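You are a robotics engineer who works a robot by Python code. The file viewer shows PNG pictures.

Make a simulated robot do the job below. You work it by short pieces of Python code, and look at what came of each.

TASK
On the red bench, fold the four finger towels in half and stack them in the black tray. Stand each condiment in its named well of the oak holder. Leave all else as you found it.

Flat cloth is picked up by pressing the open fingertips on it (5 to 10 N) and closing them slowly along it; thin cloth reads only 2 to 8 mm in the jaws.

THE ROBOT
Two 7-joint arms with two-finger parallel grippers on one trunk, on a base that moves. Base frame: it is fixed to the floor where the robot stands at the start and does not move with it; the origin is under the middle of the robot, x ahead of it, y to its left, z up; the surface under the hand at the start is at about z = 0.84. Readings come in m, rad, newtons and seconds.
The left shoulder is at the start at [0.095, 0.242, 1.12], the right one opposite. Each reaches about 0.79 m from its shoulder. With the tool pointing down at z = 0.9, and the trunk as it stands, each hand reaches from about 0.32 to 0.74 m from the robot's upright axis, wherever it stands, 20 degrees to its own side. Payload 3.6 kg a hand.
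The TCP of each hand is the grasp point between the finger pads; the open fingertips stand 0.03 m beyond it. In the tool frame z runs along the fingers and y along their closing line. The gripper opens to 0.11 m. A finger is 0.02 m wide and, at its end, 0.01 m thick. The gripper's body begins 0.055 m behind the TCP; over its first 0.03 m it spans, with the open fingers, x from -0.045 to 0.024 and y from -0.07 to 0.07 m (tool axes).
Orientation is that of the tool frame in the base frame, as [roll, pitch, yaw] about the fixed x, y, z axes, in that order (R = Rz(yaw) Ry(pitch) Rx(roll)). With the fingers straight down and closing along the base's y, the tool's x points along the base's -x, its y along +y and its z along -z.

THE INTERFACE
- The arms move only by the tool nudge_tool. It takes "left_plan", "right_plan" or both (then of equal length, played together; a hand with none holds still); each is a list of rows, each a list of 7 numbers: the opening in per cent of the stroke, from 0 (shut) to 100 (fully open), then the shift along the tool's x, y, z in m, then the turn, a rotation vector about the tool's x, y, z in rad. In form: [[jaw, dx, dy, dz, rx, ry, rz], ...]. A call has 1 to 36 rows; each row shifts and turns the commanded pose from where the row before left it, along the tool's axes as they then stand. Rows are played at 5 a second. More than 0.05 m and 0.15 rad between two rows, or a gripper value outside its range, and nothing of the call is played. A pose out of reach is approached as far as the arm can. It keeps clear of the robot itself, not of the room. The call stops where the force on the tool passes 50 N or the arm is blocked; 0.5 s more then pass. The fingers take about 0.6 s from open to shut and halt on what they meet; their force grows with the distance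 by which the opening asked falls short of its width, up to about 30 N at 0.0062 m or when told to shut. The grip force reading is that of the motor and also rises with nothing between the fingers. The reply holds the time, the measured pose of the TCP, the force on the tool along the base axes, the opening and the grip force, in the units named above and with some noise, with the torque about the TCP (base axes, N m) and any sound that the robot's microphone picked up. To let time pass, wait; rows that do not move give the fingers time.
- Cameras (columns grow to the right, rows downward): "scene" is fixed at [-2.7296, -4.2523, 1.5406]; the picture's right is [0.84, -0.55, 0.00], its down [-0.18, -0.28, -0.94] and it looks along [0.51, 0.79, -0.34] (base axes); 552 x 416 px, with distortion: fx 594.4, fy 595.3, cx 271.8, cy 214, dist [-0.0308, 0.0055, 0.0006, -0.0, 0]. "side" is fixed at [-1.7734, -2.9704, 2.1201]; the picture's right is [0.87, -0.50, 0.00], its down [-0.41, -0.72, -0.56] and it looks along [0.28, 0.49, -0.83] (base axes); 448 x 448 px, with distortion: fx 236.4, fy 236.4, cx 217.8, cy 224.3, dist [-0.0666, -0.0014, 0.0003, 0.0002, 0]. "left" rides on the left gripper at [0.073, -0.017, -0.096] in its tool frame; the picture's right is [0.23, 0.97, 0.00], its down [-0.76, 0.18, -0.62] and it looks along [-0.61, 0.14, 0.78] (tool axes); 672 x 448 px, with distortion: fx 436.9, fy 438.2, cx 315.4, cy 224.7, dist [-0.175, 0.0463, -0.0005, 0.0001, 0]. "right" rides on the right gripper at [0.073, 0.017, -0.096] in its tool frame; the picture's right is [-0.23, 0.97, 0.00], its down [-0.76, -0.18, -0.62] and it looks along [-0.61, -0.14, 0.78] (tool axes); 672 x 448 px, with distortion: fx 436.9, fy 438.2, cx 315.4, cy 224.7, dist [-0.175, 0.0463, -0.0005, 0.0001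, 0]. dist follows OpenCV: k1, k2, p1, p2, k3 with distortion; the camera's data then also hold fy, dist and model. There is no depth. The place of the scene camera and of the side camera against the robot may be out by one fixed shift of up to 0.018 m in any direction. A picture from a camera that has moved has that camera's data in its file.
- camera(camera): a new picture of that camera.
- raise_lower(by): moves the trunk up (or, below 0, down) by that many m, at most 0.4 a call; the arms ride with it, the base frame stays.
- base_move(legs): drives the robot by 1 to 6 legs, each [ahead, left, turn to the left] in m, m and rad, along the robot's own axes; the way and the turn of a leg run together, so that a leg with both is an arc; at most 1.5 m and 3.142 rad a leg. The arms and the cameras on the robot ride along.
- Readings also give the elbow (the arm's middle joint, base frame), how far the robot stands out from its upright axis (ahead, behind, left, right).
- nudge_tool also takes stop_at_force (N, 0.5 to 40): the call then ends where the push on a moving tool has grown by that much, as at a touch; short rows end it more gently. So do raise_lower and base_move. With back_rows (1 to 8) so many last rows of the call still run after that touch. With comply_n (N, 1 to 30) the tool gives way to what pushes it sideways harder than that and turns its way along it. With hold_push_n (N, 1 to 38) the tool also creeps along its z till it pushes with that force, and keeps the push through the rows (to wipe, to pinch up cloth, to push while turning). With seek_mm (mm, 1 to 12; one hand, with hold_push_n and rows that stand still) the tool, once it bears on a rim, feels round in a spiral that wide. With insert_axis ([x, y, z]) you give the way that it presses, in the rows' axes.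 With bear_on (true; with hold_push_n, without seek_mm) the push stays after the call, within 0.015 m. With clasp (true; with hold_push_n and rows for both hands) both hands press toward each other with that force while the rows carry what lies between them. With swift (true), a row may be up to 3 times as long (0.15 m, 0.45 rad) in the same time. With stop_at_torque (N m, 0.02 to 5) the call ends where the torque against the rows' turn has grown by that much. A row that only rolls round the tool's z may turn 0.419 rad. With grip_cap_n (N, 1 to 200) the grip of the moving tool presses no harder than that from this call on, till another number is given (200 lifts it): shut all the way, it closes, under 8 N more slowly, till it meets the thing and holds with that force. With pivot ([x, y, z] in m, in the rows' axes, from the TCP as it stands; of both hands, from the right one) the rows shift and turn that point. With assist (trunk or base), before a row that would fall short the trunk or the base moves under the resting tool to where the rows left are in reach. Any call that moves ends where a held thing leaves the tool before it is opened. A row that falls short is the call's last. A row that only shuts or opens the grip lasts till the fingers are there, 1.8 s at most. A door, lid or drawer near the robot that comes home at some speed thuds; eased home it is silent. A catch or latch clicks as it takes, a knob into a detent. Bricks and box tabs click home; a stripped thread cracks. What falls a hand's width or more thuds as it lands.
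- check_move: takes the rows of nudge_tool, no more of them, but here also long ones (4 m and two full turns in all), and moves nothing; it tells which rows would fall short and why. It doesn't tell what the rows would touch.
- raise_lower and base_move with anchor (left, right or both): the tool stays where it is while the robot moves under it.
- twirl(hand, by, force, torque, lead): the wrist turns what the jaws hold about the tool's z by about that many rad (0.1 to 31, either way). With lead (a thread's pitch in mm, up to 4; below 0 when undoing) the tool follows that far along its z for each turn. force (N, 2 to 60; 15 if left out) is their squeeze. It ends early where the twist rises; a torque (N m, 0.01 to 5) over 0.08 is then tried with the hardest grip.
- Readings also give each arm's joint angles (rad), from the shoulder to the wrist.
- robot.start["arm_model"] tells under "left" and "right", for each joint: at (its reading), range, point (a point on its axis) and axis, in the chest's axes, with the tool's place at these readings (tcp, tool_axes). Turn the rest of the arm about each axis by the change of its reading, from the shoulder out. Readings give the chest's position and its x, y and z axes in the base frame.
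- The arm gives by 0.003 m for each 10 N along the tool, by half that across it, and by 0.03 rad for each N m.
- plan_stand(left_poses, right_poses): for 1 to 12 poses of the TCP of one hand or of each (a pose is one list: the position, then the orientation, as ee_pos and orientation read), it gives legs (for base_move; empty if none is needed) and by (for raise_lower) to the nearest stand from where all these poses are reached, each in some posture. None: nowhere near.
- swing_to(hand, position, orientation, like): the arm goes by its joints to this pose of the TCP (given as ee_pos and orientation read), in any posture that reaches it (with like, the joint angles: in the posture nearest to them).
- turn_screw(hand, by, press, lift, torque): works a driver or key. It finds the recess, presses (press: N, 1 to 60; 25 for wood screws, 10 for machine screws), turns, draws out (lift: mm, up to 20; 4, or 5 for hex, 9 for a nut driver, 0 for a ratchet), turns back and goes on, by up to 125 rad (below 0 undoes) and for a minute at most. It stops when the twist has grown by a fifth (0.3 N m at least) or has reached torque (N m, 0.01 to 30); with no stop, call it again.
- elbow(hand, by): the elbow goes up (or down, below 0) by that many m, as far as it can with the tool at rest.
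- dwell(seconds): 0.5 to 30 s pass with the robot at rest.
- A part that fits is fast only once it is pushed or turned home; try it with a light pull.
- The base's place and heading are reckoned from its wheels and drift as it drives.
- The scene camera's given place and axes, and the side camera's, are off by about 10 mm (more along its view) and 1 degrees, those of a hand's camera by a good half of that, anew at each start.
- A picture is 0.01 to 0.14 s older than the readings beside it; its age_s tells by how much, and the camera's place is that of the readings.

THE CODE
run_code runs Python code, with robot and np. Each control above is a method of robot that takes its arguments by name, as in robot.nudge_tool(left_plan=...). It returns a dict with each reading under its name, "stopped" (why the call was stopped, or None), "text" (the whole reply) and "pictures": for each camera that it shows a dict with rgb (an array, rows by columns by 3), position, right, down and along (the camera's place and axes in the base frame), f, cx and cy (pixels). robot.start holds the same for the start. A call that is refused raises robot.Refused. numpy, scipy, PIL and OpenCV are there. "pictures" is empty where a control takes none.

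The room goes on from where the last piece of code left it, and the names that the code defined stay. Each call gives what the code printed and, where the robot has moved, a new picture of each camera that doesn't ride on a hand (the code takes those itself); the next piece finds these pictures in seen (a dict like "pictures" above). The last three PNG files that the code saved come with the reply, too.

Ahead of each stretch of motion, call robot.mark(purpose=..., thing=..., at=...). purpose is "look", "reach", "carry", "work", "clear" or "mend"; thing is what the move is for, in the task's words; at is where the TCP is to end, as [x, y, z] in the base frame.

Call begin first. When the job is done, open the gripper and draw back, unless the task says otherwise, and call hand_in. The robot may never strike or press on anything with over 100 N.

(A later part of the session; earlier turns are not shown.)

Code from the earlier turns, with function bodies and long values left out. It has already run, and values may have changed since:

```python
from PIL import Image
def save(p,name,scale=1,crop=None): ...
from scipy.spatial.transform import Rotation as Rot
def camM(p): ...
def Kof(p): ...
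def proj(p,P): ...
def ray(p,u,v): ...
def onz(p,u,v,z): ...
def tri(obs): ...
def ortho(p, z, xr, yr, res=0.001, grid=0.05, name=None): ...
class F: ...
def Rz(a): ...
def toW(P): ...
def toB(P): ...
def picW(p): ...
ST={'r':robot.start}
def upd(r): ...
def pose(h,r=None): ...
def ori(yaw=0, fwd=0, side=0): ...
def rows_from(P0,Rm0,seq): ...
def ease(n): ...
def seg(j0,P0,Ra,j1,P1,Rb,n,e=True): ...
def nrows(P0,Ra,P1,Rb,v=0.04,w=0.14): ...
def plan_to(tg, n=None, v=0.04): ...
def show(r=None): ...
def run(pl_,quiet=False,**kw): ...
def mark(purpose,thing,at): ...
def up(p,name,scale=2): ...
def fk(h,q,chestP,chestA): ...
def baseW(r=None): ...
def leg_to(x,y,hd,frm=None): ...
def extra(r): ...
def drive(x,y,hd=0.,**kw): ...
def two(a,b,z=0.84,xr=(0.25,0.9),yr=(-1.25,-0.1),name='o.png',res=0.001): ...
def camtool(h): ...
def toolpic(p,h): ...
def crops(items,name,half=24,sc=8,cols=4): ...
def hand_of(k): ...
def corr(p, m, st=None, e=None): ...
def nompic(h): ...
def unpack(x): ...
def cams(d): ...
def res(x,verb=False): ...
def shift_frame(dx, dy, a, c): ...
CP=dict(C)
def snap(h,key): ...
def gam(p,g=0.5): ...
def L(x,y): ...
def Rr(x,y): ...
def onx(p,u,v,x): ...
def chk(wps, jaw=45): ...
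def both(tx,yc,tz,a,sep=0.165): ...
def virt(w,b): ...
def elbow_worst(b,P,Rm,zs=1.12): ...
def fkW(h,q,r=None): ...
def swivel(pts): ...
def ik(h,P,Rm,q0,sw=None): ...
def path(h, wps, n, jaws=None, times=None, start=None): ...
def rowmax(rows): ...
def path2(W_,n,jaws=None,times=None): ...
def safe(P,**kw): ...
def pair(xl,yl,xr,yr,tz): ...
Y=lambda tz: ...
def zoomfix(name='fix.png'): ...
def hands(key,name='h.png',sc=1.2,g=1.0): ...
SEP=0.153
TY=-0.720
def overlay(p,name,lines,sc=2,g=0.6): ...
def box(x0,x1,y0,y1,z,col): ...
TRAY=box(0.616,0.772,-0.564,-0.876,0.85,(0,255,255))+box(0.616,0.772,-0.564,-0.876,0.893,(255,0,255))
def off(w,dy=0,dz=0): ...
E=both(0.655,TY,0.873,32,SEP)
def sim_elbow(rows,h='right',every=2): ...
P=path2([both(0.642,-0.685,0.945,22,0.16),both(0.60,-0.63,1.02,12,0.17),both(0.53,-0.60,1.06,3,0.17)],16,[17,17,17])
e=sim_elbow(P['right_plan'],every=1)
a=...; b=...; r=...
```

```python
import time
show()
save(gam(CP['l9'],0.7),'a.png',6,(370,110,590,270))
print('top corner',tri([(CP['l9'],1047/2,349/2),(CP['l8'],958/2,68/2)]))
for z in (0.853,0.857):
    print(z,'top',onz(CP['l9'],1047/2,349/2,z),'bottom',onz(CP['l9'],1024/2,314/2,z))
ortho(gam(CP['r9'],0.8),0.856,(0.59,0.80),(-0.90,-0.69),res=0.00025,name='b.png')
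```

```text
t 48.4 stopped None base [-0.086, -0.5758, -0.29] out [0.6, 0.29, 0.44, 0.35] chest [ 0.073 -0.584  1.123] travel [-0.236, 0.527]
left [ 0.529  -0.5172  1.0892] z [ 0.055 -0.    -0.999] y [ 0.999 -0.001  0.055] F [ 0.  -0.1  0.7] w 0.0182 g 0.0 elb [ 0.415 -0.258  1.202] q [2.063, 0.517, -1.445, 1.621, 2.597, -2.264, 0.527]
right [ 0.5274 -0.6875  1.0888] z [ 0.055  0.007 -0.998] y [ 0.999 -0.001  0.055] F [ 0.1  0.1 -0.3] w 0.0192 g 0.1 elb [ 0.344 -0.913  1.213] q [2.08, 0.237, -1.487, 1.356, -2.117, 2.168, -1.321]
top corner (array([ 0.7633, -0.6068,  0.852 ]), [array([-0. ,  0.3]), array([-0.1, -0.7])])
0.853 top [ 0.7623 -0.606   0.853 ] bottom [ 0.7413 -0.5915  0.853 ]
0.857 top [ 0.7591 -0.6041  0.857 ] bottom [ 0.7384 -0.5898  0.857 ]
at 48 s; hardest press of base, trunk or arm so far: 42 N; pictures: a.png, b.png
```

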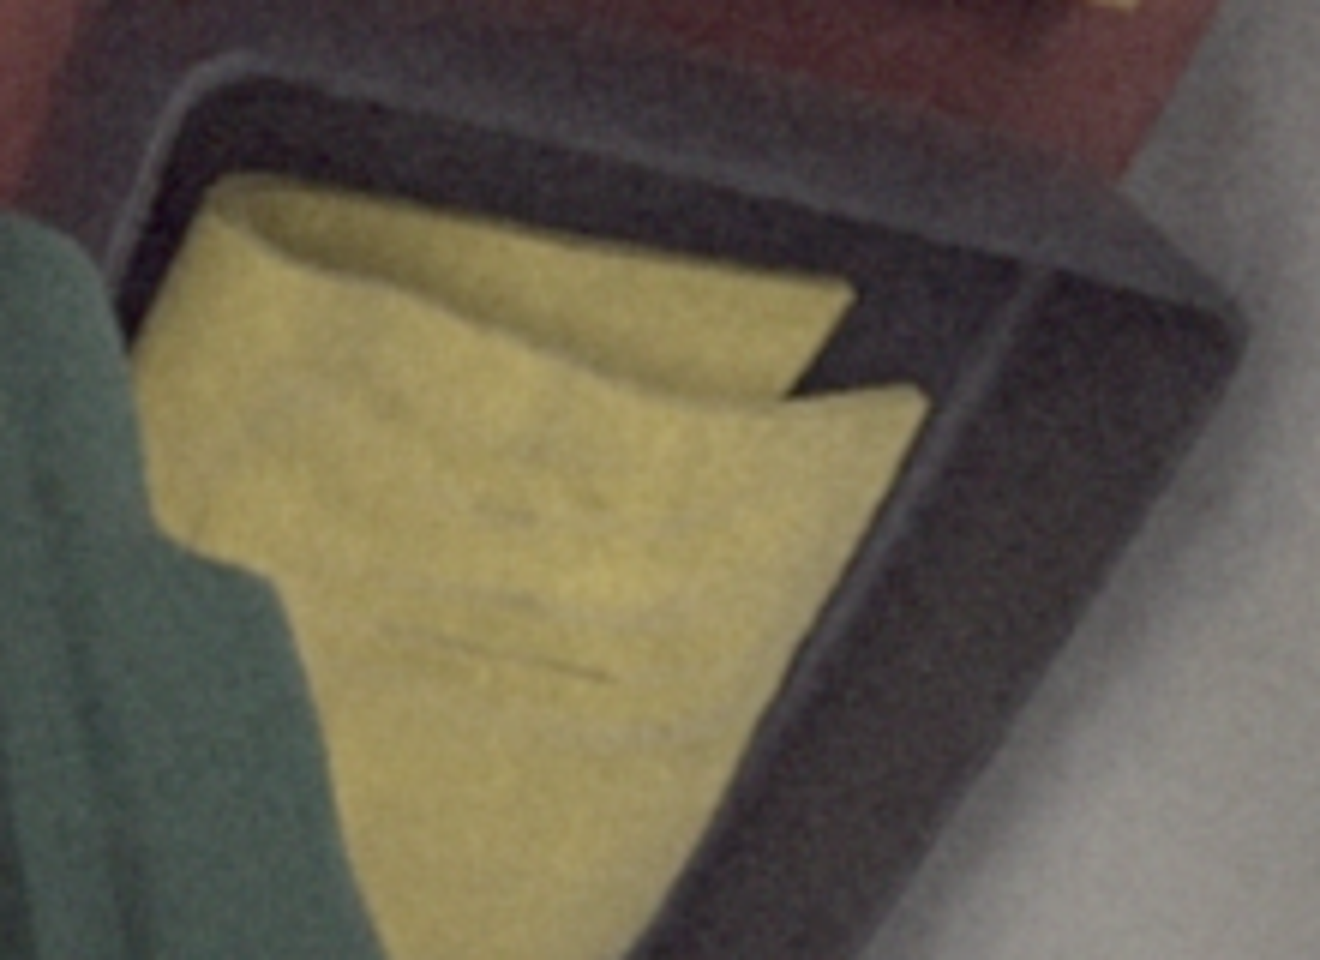

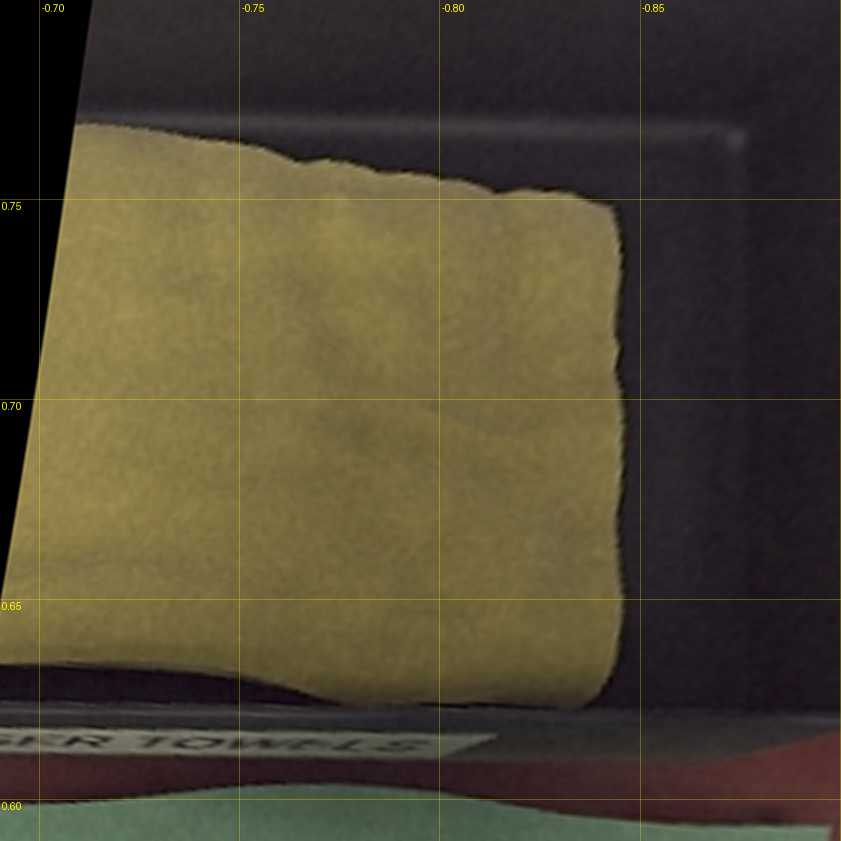

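```python
def clear_pts(pts):
    # distance of the right arm's axis from the partition (contact came at about 0.06)
    S,E,E2,Wp=pts[1],pts[3],pts[4],pts[5]
    X=np.vstack([np.linspace(S,E,12),np.linspace(E,E2,5),np.linspace(E2,Wp,10)])
    x0=np.where(X[:,2]>1.16,0.275,0.305)
    return float(np.min(np.hypot(np.maximum(x0-X[:,0],0),np.maximum(X[:,1]+1.057,0)))-0.06)
def clear_virt(W_,b):
    q=np.array(ST['r']['right_joint angles']); c=baseW(); out=[]
    for w in W_:
        v=virt(w,b); q,co=ik('right',v[2],v[3],q,0.); pts=fkW('right',q)[0]
        pts=(pts-[c[0],c[1],0])@Rz(b[2]-c[2]).T+[b[0],b[1],0]; out.append(round(clear_pts(pts),3))
    return out
S2=0.185
for b in ((0,-0.46,np.radians(-8)),(0,-0.43,np.radians(-8)),(0,-0.40,np.radians(-8))):
    W_=[both(0.50,-0.70,1.03,0,S2),both(0.473,-0.777,0.95,0,S2),both(0.473,-0.777,0.846,0,S2),both(0.48,-0.777,0.95,0,S2),both(0.55,-0.70,1.02,10,S2)]
    print('green',b,chk([virt(w,b) for w in W_])[:150],clear_virt(W_,b))
for b in ((0,-0.575,np.radians(-8)),(0,-0.555,np.radians(-8)),(0,-0.54,np.radians(-8)),(0,-0.52,np.radians(-8))):
    W_=[both(0.56,-0.62,1.03,10,S2),both(0.70,TY,1.03,30,S2),both(0.755,TY,1.0,39,S2),both(0.755,TY,0.97,39,S2),both(0.70,TY,0.925,31,S2),both(0.652,TY,0.878,24,S2),both(0.638,TY,0.91,22,S2),both(0.60,-0.63,1.02,12,S2)]
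    print('tray',b,chk([virt(w,b) for w in W_])[:150],clear_virt(W_,b))
```

```text
green (0, -0.46, np.float64(-0.13962634015954636)) every row is in reach [0.056, 0.03, 0.03, 0.031, 0.06]
green (0, -0.43, np.float64(-0.13962634015954636)) left hand would fall short: row 2, 3, 4, 5 (row 2: joint 2 at its end (1 is at the shoulder); short by 0.042 m and 0.0 rad; the last pose is in reach  [0.078, 0.048, 0.048, 0.05, 0.081]
green (0, -0.4, np.float64(-0.13962634015954636)) left hand would fall short: row 2, 3, 4, 5 (row 2: joint 2 at its end (1 is at the shoulder); short by 0.105 m and 0.0 rad; no clear posture reaches t [0.102, 0.066, 0.066, 0.067, 0.105]
tray (0, -0.575, np.float64(-0.13962634015954636)) every row is in reach [0.062, 0.044, 0.066, 0.063, 0.032, 0.013, 0.007, 0.075]
tray (0, -0.555, np.float64(-0.13962634015954636)) every row is in reach [0.067, 0.053, 0.075, 0.073, 0.041, 0.023, 0.016, 0.08]
tray (0, -0.54, np.float64(-0.13962634015954636)) every row is in reach [0.072, 0.061, 0.083, 0.08, 0.049, 0.03, 0.024, 0.085]
tray (0, -0.52, np.float64(-0.13962634015954636)) every row is in reach [0.078, 0.072, 0.094, 0.091, 0.06, 0.041, 0.035, 0.092]
at 48 s; hardest press of base, trunk or arm so far: 42 N; pictures: scene, side
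```

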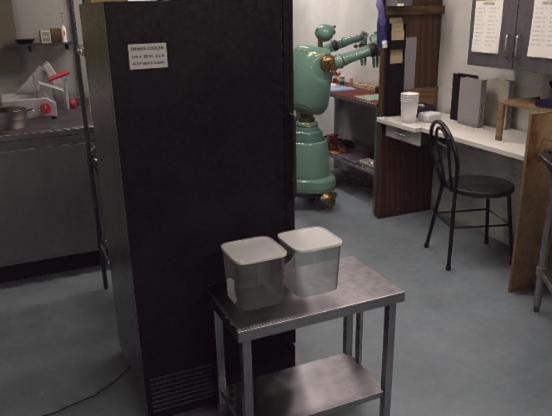

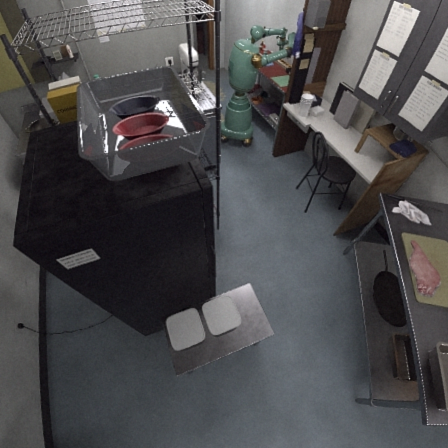

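```python
for b in ((0,-0.48,np.radians(-8)),(0,-0.48,np.radians(-13)),(0,-0.46,np.radians(-13)),(0,-0.46,np.radians(-17))):
    W_=[both(0.50,-0.70,1.03,0,S2),both(0.473,-0.777,0.95,0,S2),both(0.473,-0.777,0.846,0,S2),both(0.48,-0.777,0.95,0,S2),both(0.55,-0.73,1.02,10,S2),
        both(0.70,TY,1.03,32,S2),both(0.755,TY,1.0,41,S2),both(0.755,TY,0.97,41,S2),both(0.70,TY,0.925,34,S2),both(0.652,TY,0.878,28,S2),both(0.638,TY,0.91,26,S2),both(0.60,-0.63,1.02,12,S2)]
    print(b,chk([virt(w,b) for w in W_])[:170],clear_virt(W_,b))
a=Image.fromarray(seen['scene']['rgb']).crop((285,120,385,230)).resize((700,770),Image.BICUBIC)
b=Image.fromarray(seen['side']['rgb']).crop((215,85,285,162)).resize((700,770),Image.BICUBIC)
c=Image.new('RGB',(1400,770)); c.paste(a,(0,0)); c.paste(b,(700,0)); c.save('fix.png')
pS=picW(seen['side']); ortho(gam(pS,0.7),0.08,(-0.5,0.7),(-1.1,0.1),res=0.0015,grid=0.1,name='o.png')
```

```text
(0, -0.48, np.float64(-0.13962634015954636)) left hand would fall short: row 7, 8 (row 7: joint 2 at its end (1 is at the shoulder); short by 0.032 m and 0.07 rad; the last pose is in reach with the trunk moved by 0 [0.043, 0.017, 0.018, 0.019, 0.037, 0.09, 0.112, 0.109, 0.076, 0.056, 0.051, 0.108]
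(0, -0.48, np.float64(-0.22689280275926285)) every row is in reach [0.054, 0.023, 0.023, 0.025, 0.049, 0.11, 0.135, 0.133, 0.094, 0.071, 0.065, 0.124]
(0, -0.46, np.float64(-0.22689280275926285)) every row is in reach [0.067, 0.036, 0.036, 0.037, 0.063, 0.125, 0.145, 0.143, 0.107, 0.085, 0.079, 0.134]
(0, -0.46, np.float64(-0.29670597283903605)) every row is in reach [0.079, 0.041, 0.042, 0.044, 0.076, 0.141, 0.177, 0.172, 0.126, 0.1, 0.093, 0.15]
at 48 s; hardest press of base, trunk or arm so far: 42 N; pictures: scene, side, fix.png, o.png
```

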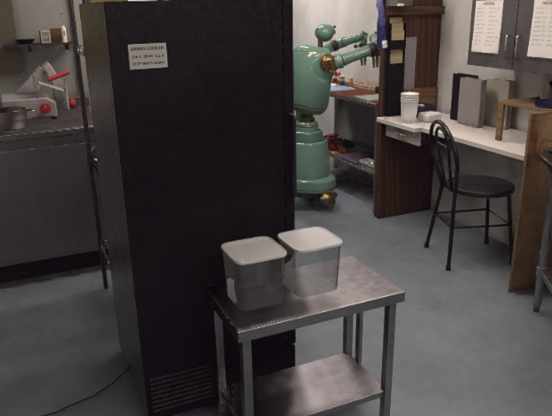

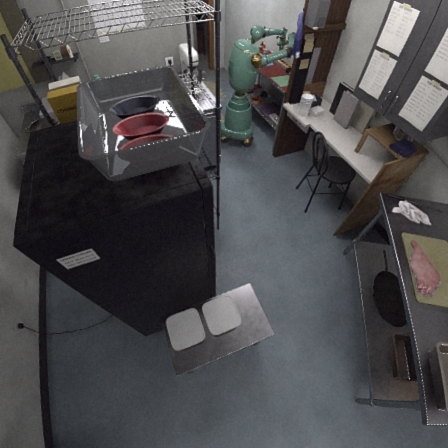

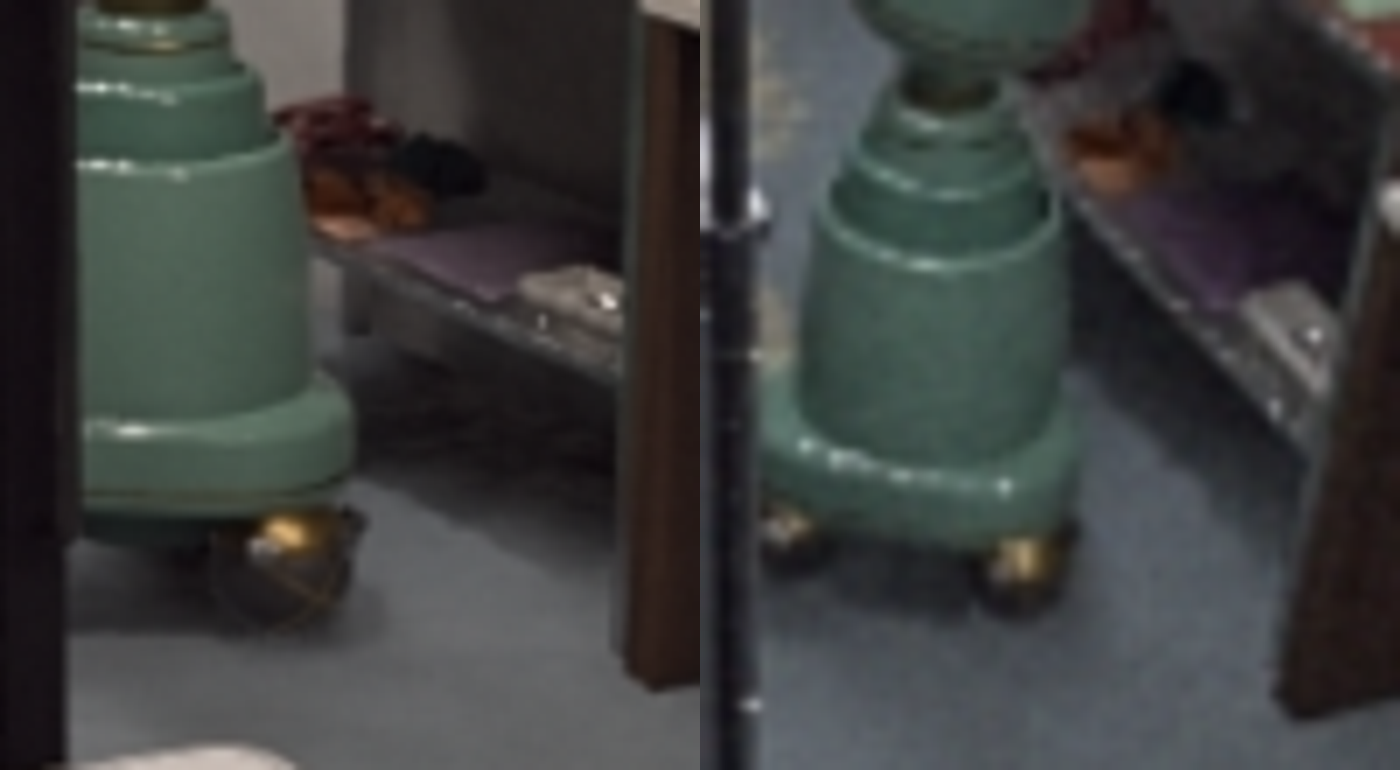

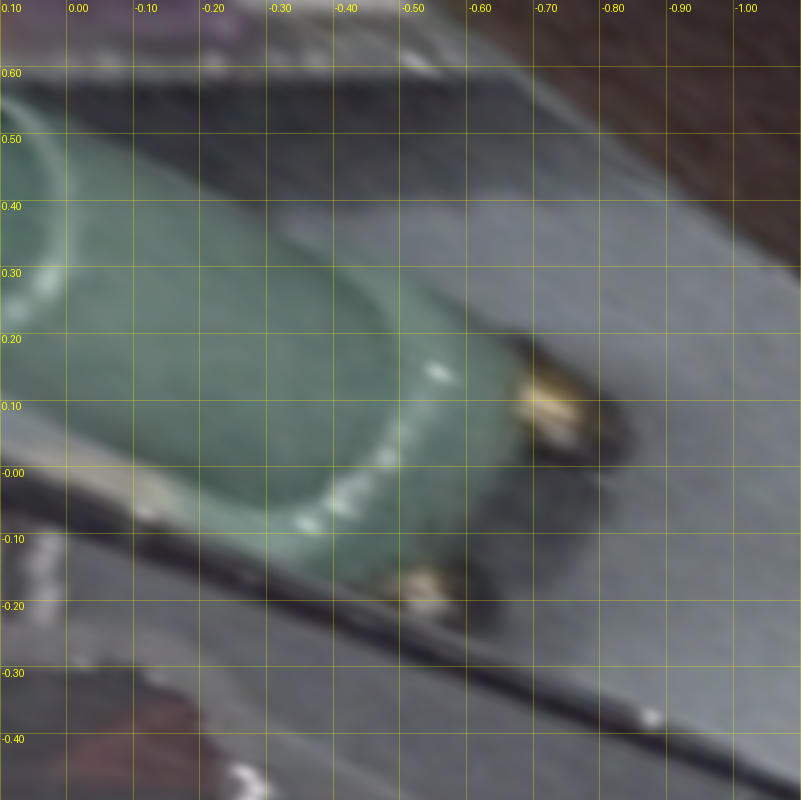

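```python
STAND=(0.0,-0.457,np.radians(-17))
mark('reach','green finger towel',[0.50,-0.65,1.09])
drive(*STAND)
a=snap('left','l10'); b=snap('right','r10')
up(a,'a.png',1.5); up(b,'b.png',1.5); two(gam(a,.7),gam(b,.7),z=0.850,xr=(0.3,0.85),yr=(-1.02,-0.42),res=0.0007)
```

```text
t 50.3 stopped None base [-0.066, -0.4578, -0.447] out [0.6, 0.29, 0.44, 0.35] chest [ 0.072 -0.477  1.123] travel [-0.236, 0.527]
left [ 0.5325 -0.4811  1.0897] z [ 0.056 -0.009 -0.998] y [ 0.987 -0.153  0.057] F [-0.1 -0.3 -0.1] w 0.0182 g 0.0 elb [ 0.46  -0.207  1.202] q [2.065, 0.517, -1.445, 1.623, 2.599, -2.264, 0.529]
right [ 0.5057 -0.6494  1.0887] z [ 0.054 -0.001 -0.999] y [ 0.987 -0.151  0.054] F [-0.   0.2 -0.3] w 0.0192 g 0.0 elb [ 0.29  -0.843  1.213] q [2.08, 0.237, -1.489, 1.353, -2.117, 2.168, -1.323]
  >> ['hardest press of base, trunk or arm so far: 42 N', 'stops so far: 1']
baseW [ 0.0007 -0.4551 -0.2989]
at 50 s; hardest press of base, trunk or arm so far: 42 N; pictures: scene, side, a.png, b.png, o.png
```

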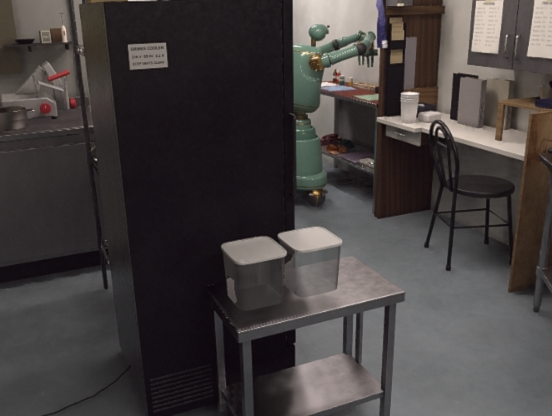

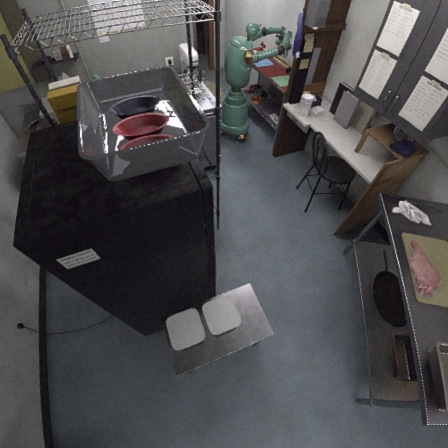

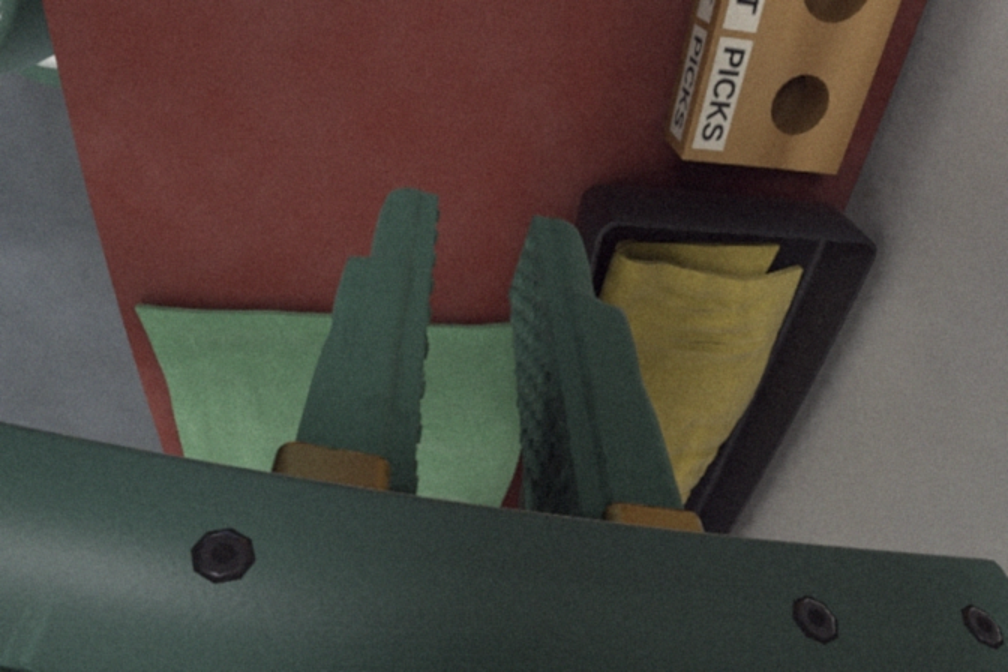

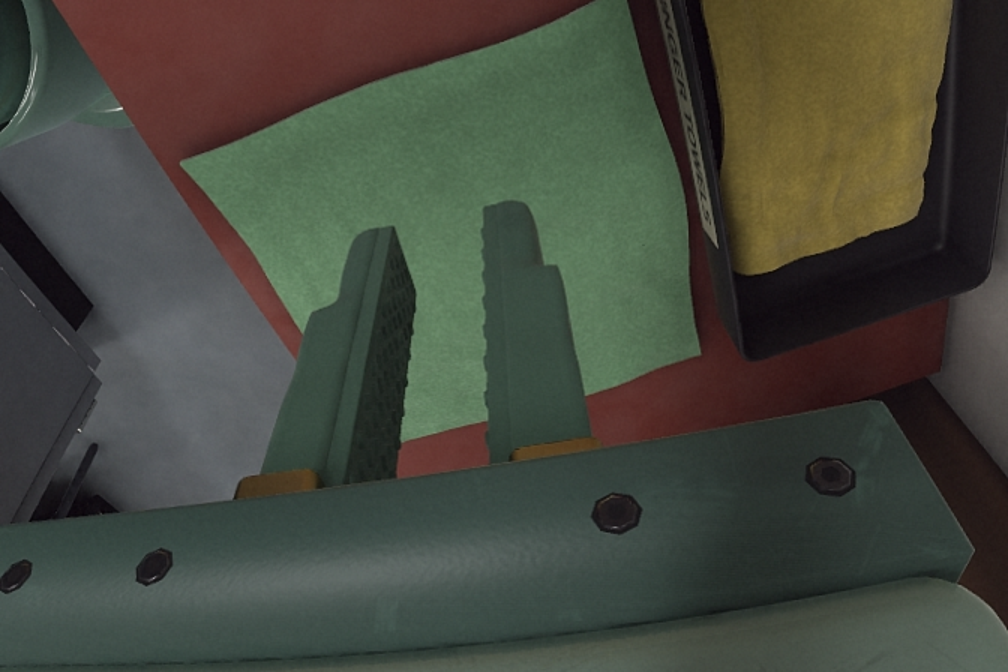

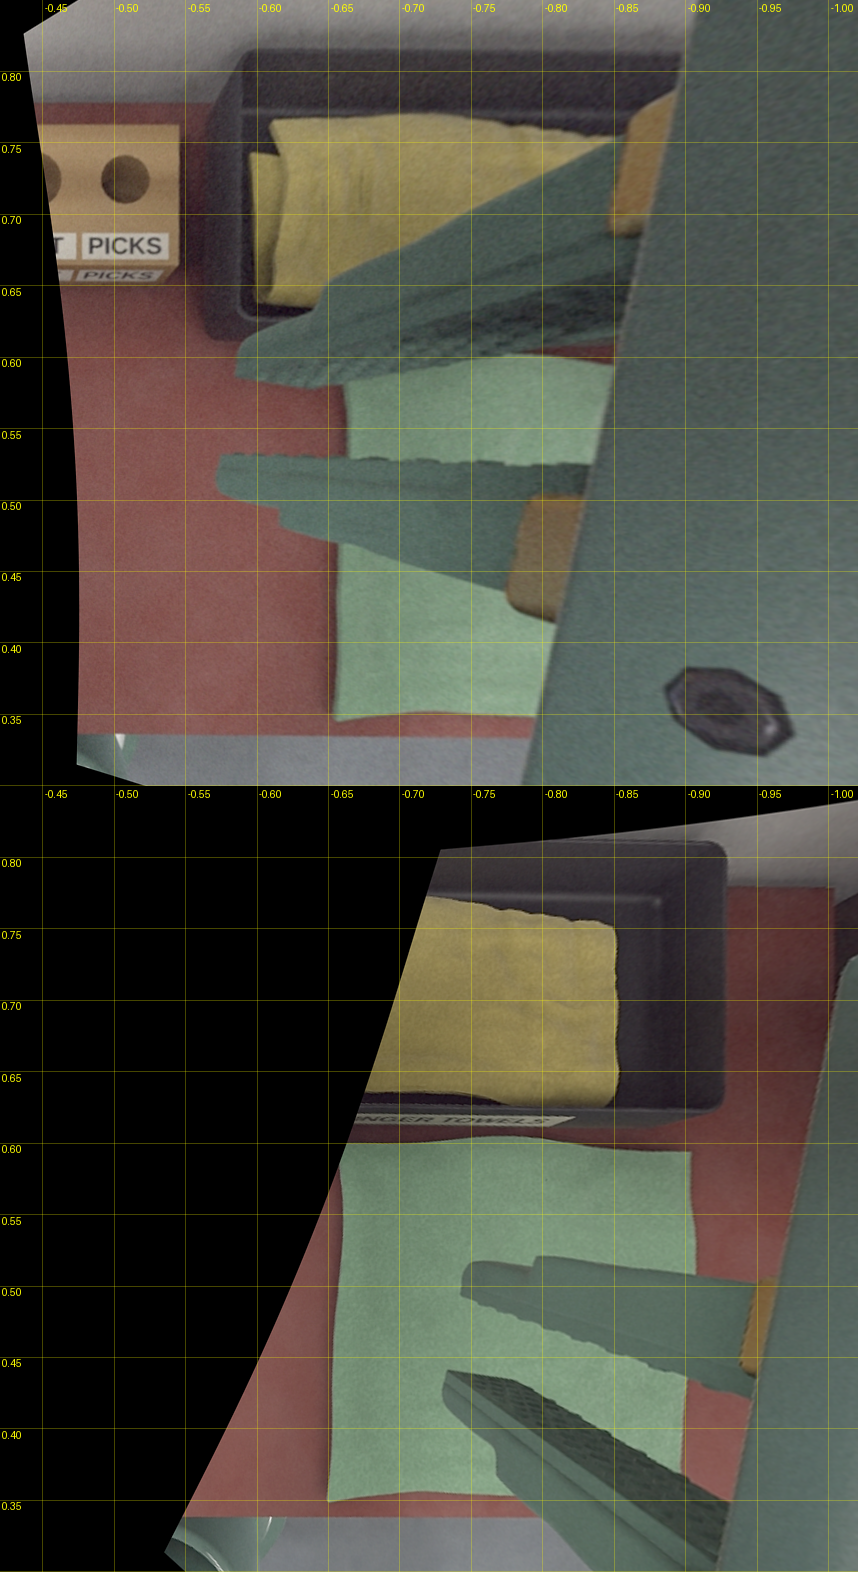

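```python
def sim_clear(rows,every=2):
    P,Rm=pose('right'); q=np.array(ST['r']['right_joint angles']); out=[]
    for i,rw in enumerate(rows):
        P=P+Rm@np.array(rw[1:4]); Rm=Rm@Rot.from_rotvec(rw[4:]).as_matrix()
        if i%every==0 or i==len(rows)-1:
            q,c=ik('right',P,Rm,q,0.); out.append(clear_pts(fkW('right',q)[0]))
    return min(out)
def safe(P,margin=0.025,**kw):
    c=robot.check_move(**P)['text']
    if not c.startswith('every'): print('NOT RUN:',c); return None
    if 'right_plan' in P and baseW()[1]<-0.3:
        cl=sim_clear(P['right_plan']); print('elbow clearance',round(cl,3))
        if cl<margin: print('NOT RUN'); return None
    return run(P,**kw)
G=lambda tz:pair(0.478,-0.690,0.474,-0.872,tz)
mark('reach','green finger towel',G(0.86)[2])
r=safe(path2([G(0.94),G(0.866)],14,[45,45]))
if r:
    a=snap('left','l11'); b=snap('right','r11')
    two(a,b,z=0.850,xr=(0.3,0.65),yr=(-1.0,-0.6),res=0.0005)
```

```text
row max (0.032, 0.0202) (0.0332, 0.0198)
elbow clearance 0.041
t 54.2 stopped None base [-0.066, -0.4577, -0.447] out [0.64, 0.29, 0.3, 0.5] chest [ 0.073 -0.477  1.122] travel [-0.236, 0.527]
left [ 0.4781 -0.6903  0.8964] z [-0.002  0.002 -1.   ] y [ 1.    -0.023 -0.002] F [-0.3 -0.1  0.2] w 0.0492 g 0.0 elb [ 0.433 -0.404  1.093] q [1.698, -0.124, -1.553, 1.1, 2.091, -1.894, 0.532]
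right [ 0.474  -0.8736  0.8965] z [-0.001  0.002 -1.   ] y [ 1.    -0.028 -0.001] F [ 0.   0.  -0.3] w 0.0492 g 0.1 elb [ 0.201 -0.97   1.109] q [1.751, 0.752, -1.62, 1.487, -2.154, 1.806, -1.667]
  >> ["left joints allow a turn about the tool's z of: [3.665, -2.967]", "right joints allow a turn about the tool's z of: [5.061, -1.396]", 'hardest press of base, trunk or arm so far: 42 N', 'stops so far: 1']
at 54 s; hardest press of base, trunk or arm so far: 42 N; pictures: scene, side, o.png
```

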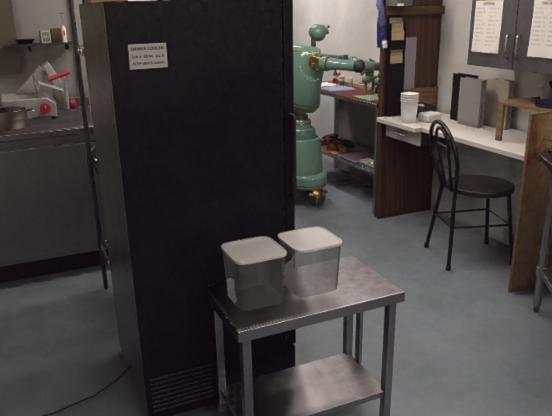

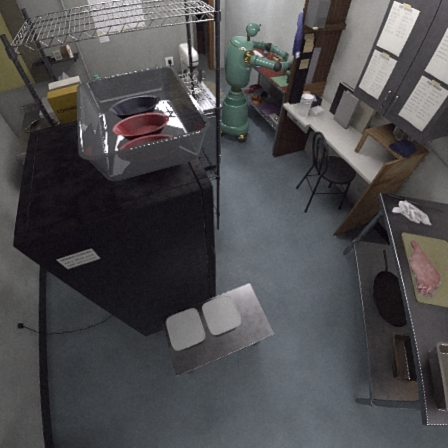

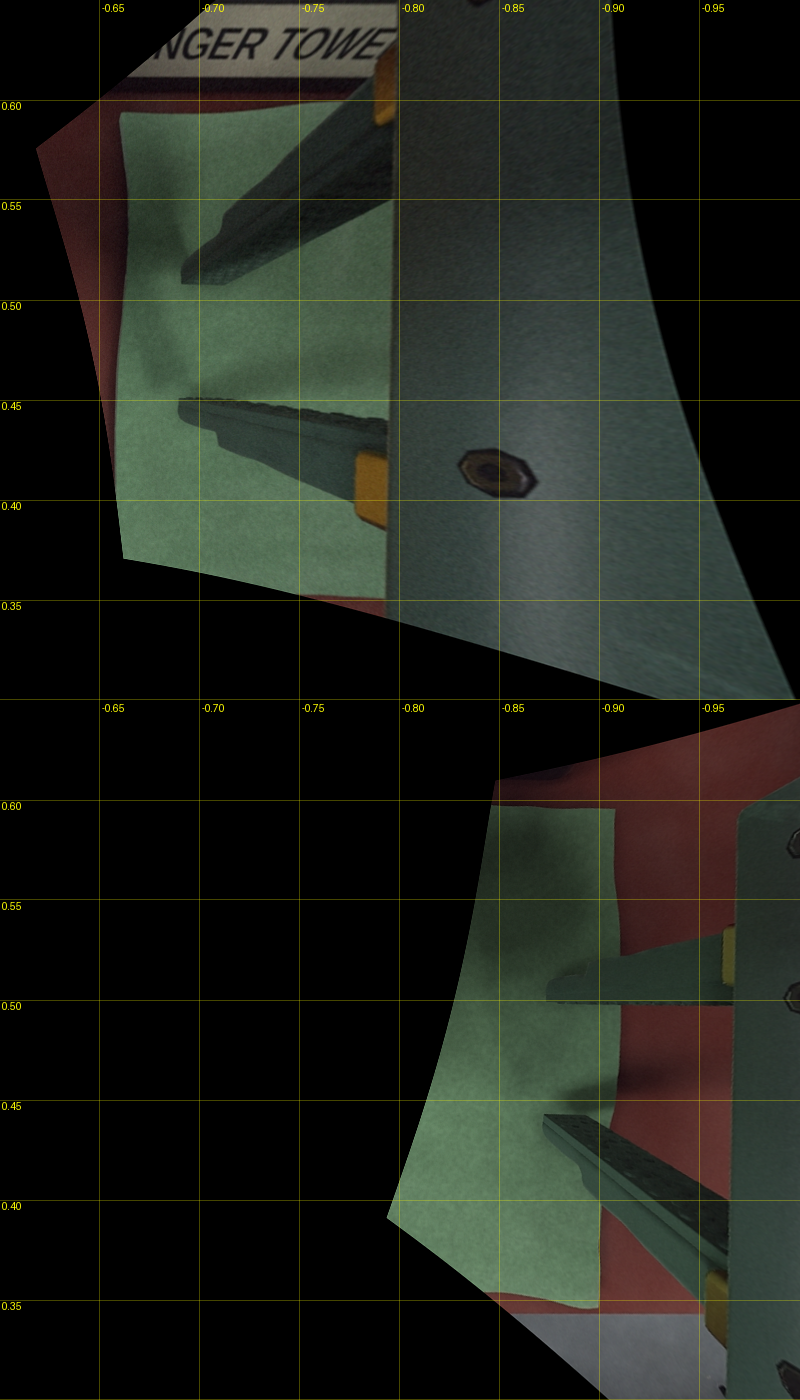

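```python
def pinch(w,j0=45):
    P=path2([w],3)
    for k in P:
        P[k]+=[[j0,0,0,0,0,0,0]]*5
        P[k]+=[[float(j),0.00005*(-1)**i,0,0,0,0,0] for i,j in enumerate(np.linspace(j0,0,10)[1:])]+[[0,0,0,0,0,0,0]]
    return run(P,hold_push_n=7)
mark('work','green finger towel',G(0.846)[2])
r=pinch(pair(0.476,-0.691,0.474,-0.874,0.853))
a=snap('left','l12'); b=snap('right','r12')
up(a,'a.png',1.5); up(b,'b.png',1.5); two(a,b,z=0.850,xr=(0.3,0.65),yr=(-1.0,-0.6),res=0.0005)
```

```text
row max (0.0057, 0.005) (0.0056, 0.007)
t 64.4 stopped None base [-0.066, -0.4577, -0.447] out [0.64, 0.29, 0.3, 0.5] chest [ 0.072 -0.476  1.123] travel [-0.236, 0.527]
left [ 0.4732 -0.6909  0.8757] z [-0.007 -0.005 -1.   ] y [ 1.    -0.013 -0.007] F [-4.8  1.5  7.7] w 0.0043 g 30.0 elb [ 0.431 -0.405  1.08 ] q [1.655, -0.127, -1.562, 1.096, 2.042, -1.855, 0.524]
right [ 0.4742 -0.8726  0.8778] z [ 0.011 -0.003 -1.   ] y [ 1.    -0.005  0.011] F [1.7 0.3 6.2] w 0.0043 g 30.3 elb [ 0.202 -0.968  1.099] q [1.712, 0.75, -1.623, 1.484, -2.162, 1.754, -1.663]
  >> ["left joints allow a turn about the tool's z of: [3.665, -2.967]", "right joints allow a turn about the tool's z of: [5.061, -1.396]", 'hardest press of base, trunk or arm so far: 42 N', 'stops so far: 1']
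at 64 s; hardest press of base, trunk or arm so far: 42 N; pictures: scene, side, a.png, b.png, o.png
```

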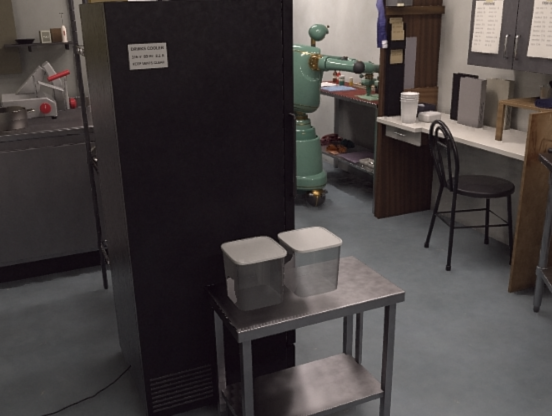

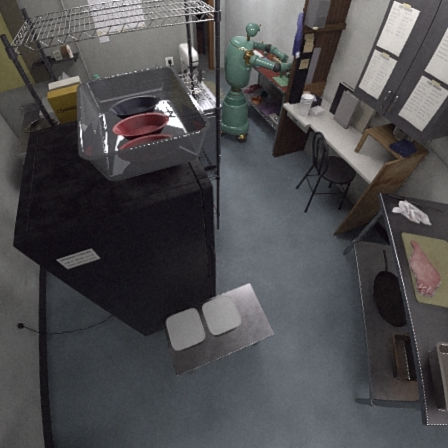

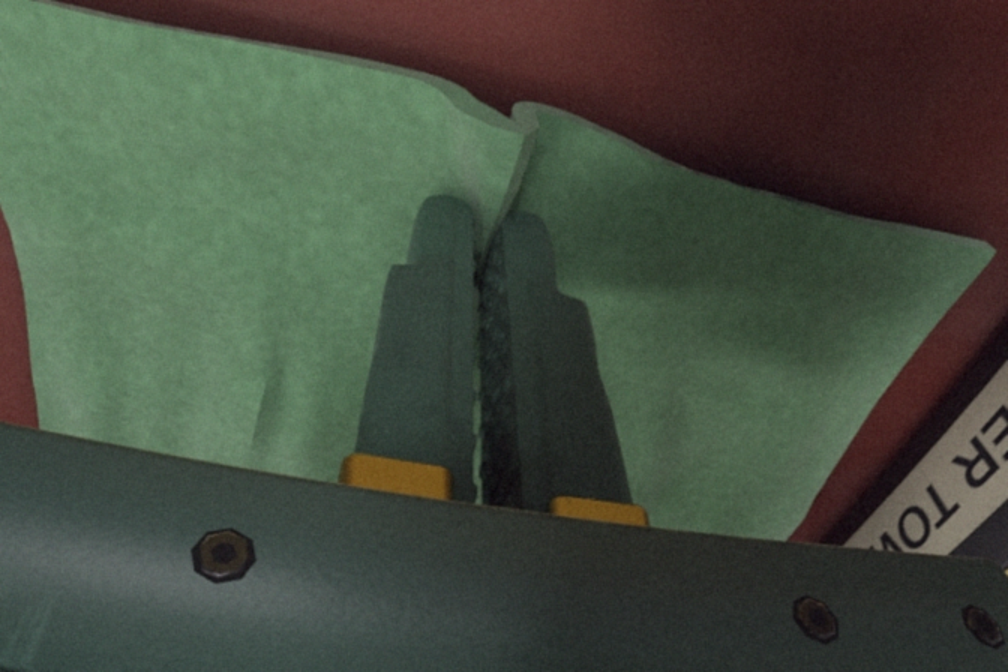

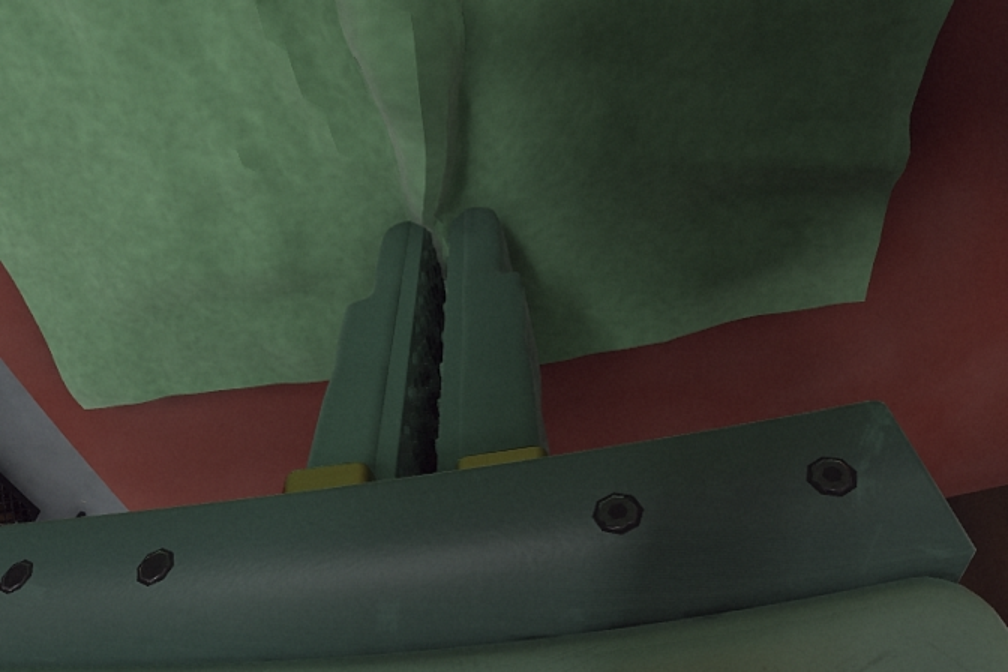

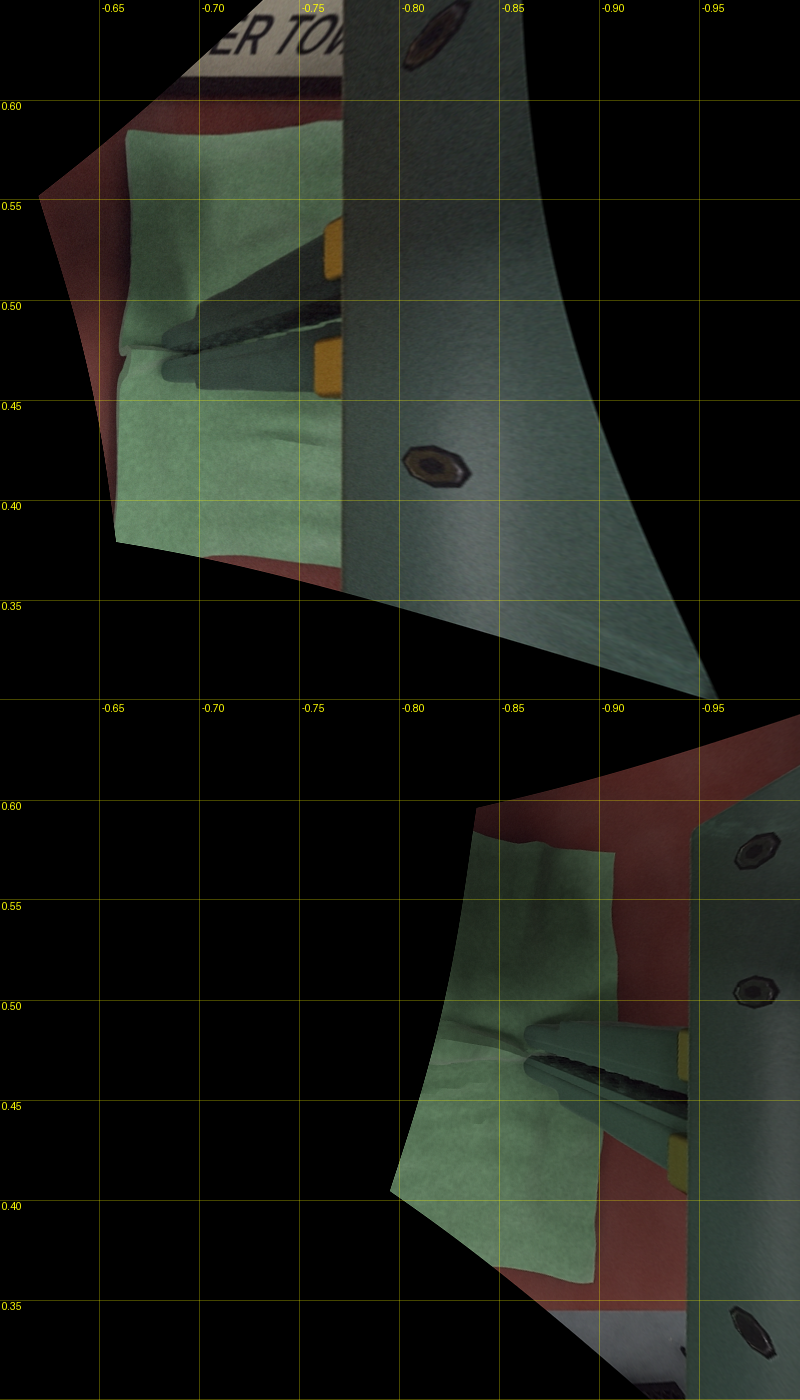

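```python
TY=-0.722; S2=0.184
mark('work','green finger towel',both(0.53,-0.76,1.02,8,S2)[2])
P=path2([pair(0.474,-0.690,0.474,-0.873,0.915),both(0.49,-0.775,1.0,3,S2),both(0.55,-0.75,1.03,12,S2)],13)
r=safe(P,quiet=True)
if r:
    show(); hands('13',g=0.8)
    mark('carry','green finger towel',both(0.755,TY,0.985,41,S2)[2])
    P=path2([both(0.69,TY,1.035,32,S2),both(0.75,TY,1.01,41,S2),both(0.755,TY,0.985,41,S2)],15)
    r=safe(P)
    a=snap('left','l14'); b=snap('right','r14'); overlay(a,'a.png',TRAY); overlay(b,'b.png',TRAY)
```

```text
row max (0.0241, 0.041) (0.0241, 0.041)
elbow clearance 0.042
t 67.5 stopped None base [-0.066, -0.4577, -0.447] out [0.68, 0.29, 0.3, 0.45] chest [ 0.073 -0.477  1.122] travel [-0.236, 0.527]
left [ 0.5448 -0.6586  1.0567] z [ 0.217  0.001 -0.976] y [ 0.976 -0.003  0.217] F [-0.1 -1.5 -0.2] w 0.0041 g 30.1 elb [ 0.438 -0.381  1.189] q [2.005, -0.049, -1.484, 1.073, 2.239, -2.115, 0.56]
right [ 0.545  -0.8431  1.0551] z [ 0.196 -0.    -0.981] y [ 0.981 -0.001  0.196] F [-0.1  1.2 -0.6] w 0.0043 g 30.0 elb [ 0.236 -0.931  1.185] q [2.025, 0.571, -1.573, 1.269, -2.11, 1.913, -1.778]
row max (0.0199, 0.0577) (0.0199, 0.058)
elbow clearance 0.073
t 71.5 stopped None base [-0.066, -0.4577, -0.447] out [0.84, 0.29, 0.3, 0.3] chest [ 0.073 -0.477  1.122] travel [-0.236, 0.527]
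left [ 0.7352 -0.6291  1.0073] z [ 0.652  0.005 -0.758] y [0.758 0.006 0.652] F [ 0.1 -1.8  0. ] w 0.0041 g 29.9 elb [ 0.437 -0.398  1.136] q [1.836, -0.101, -1.545, 0.632, 1.401, -1.518, -0.012]
right [ 0.7354 -0.8145  1.0073] z [ 0.655  0.002 -0.756] y [0.756 0.003 0.655] F [-0.8  2.8 -0.8] w 0.0043 g 30.0 elb [ 0.322 -0.798  1.128] q [1.792, 0.066, -1.335, 0.414, -2.121, 1.122, -1.829]
  >> ["left joints allow a turn about the tool's z of: [2.967, -2.967]", "right joints allow a turn about the tool's z of: [4.887, -1.222]", 'hardest press of base, trunk or arm so far: 42 N', 'stops so far: 1']
at 72 s; hardest press of base, trunk or arm so far: 42 N; pictures: scene, side, h.png, a.png, b.png
```

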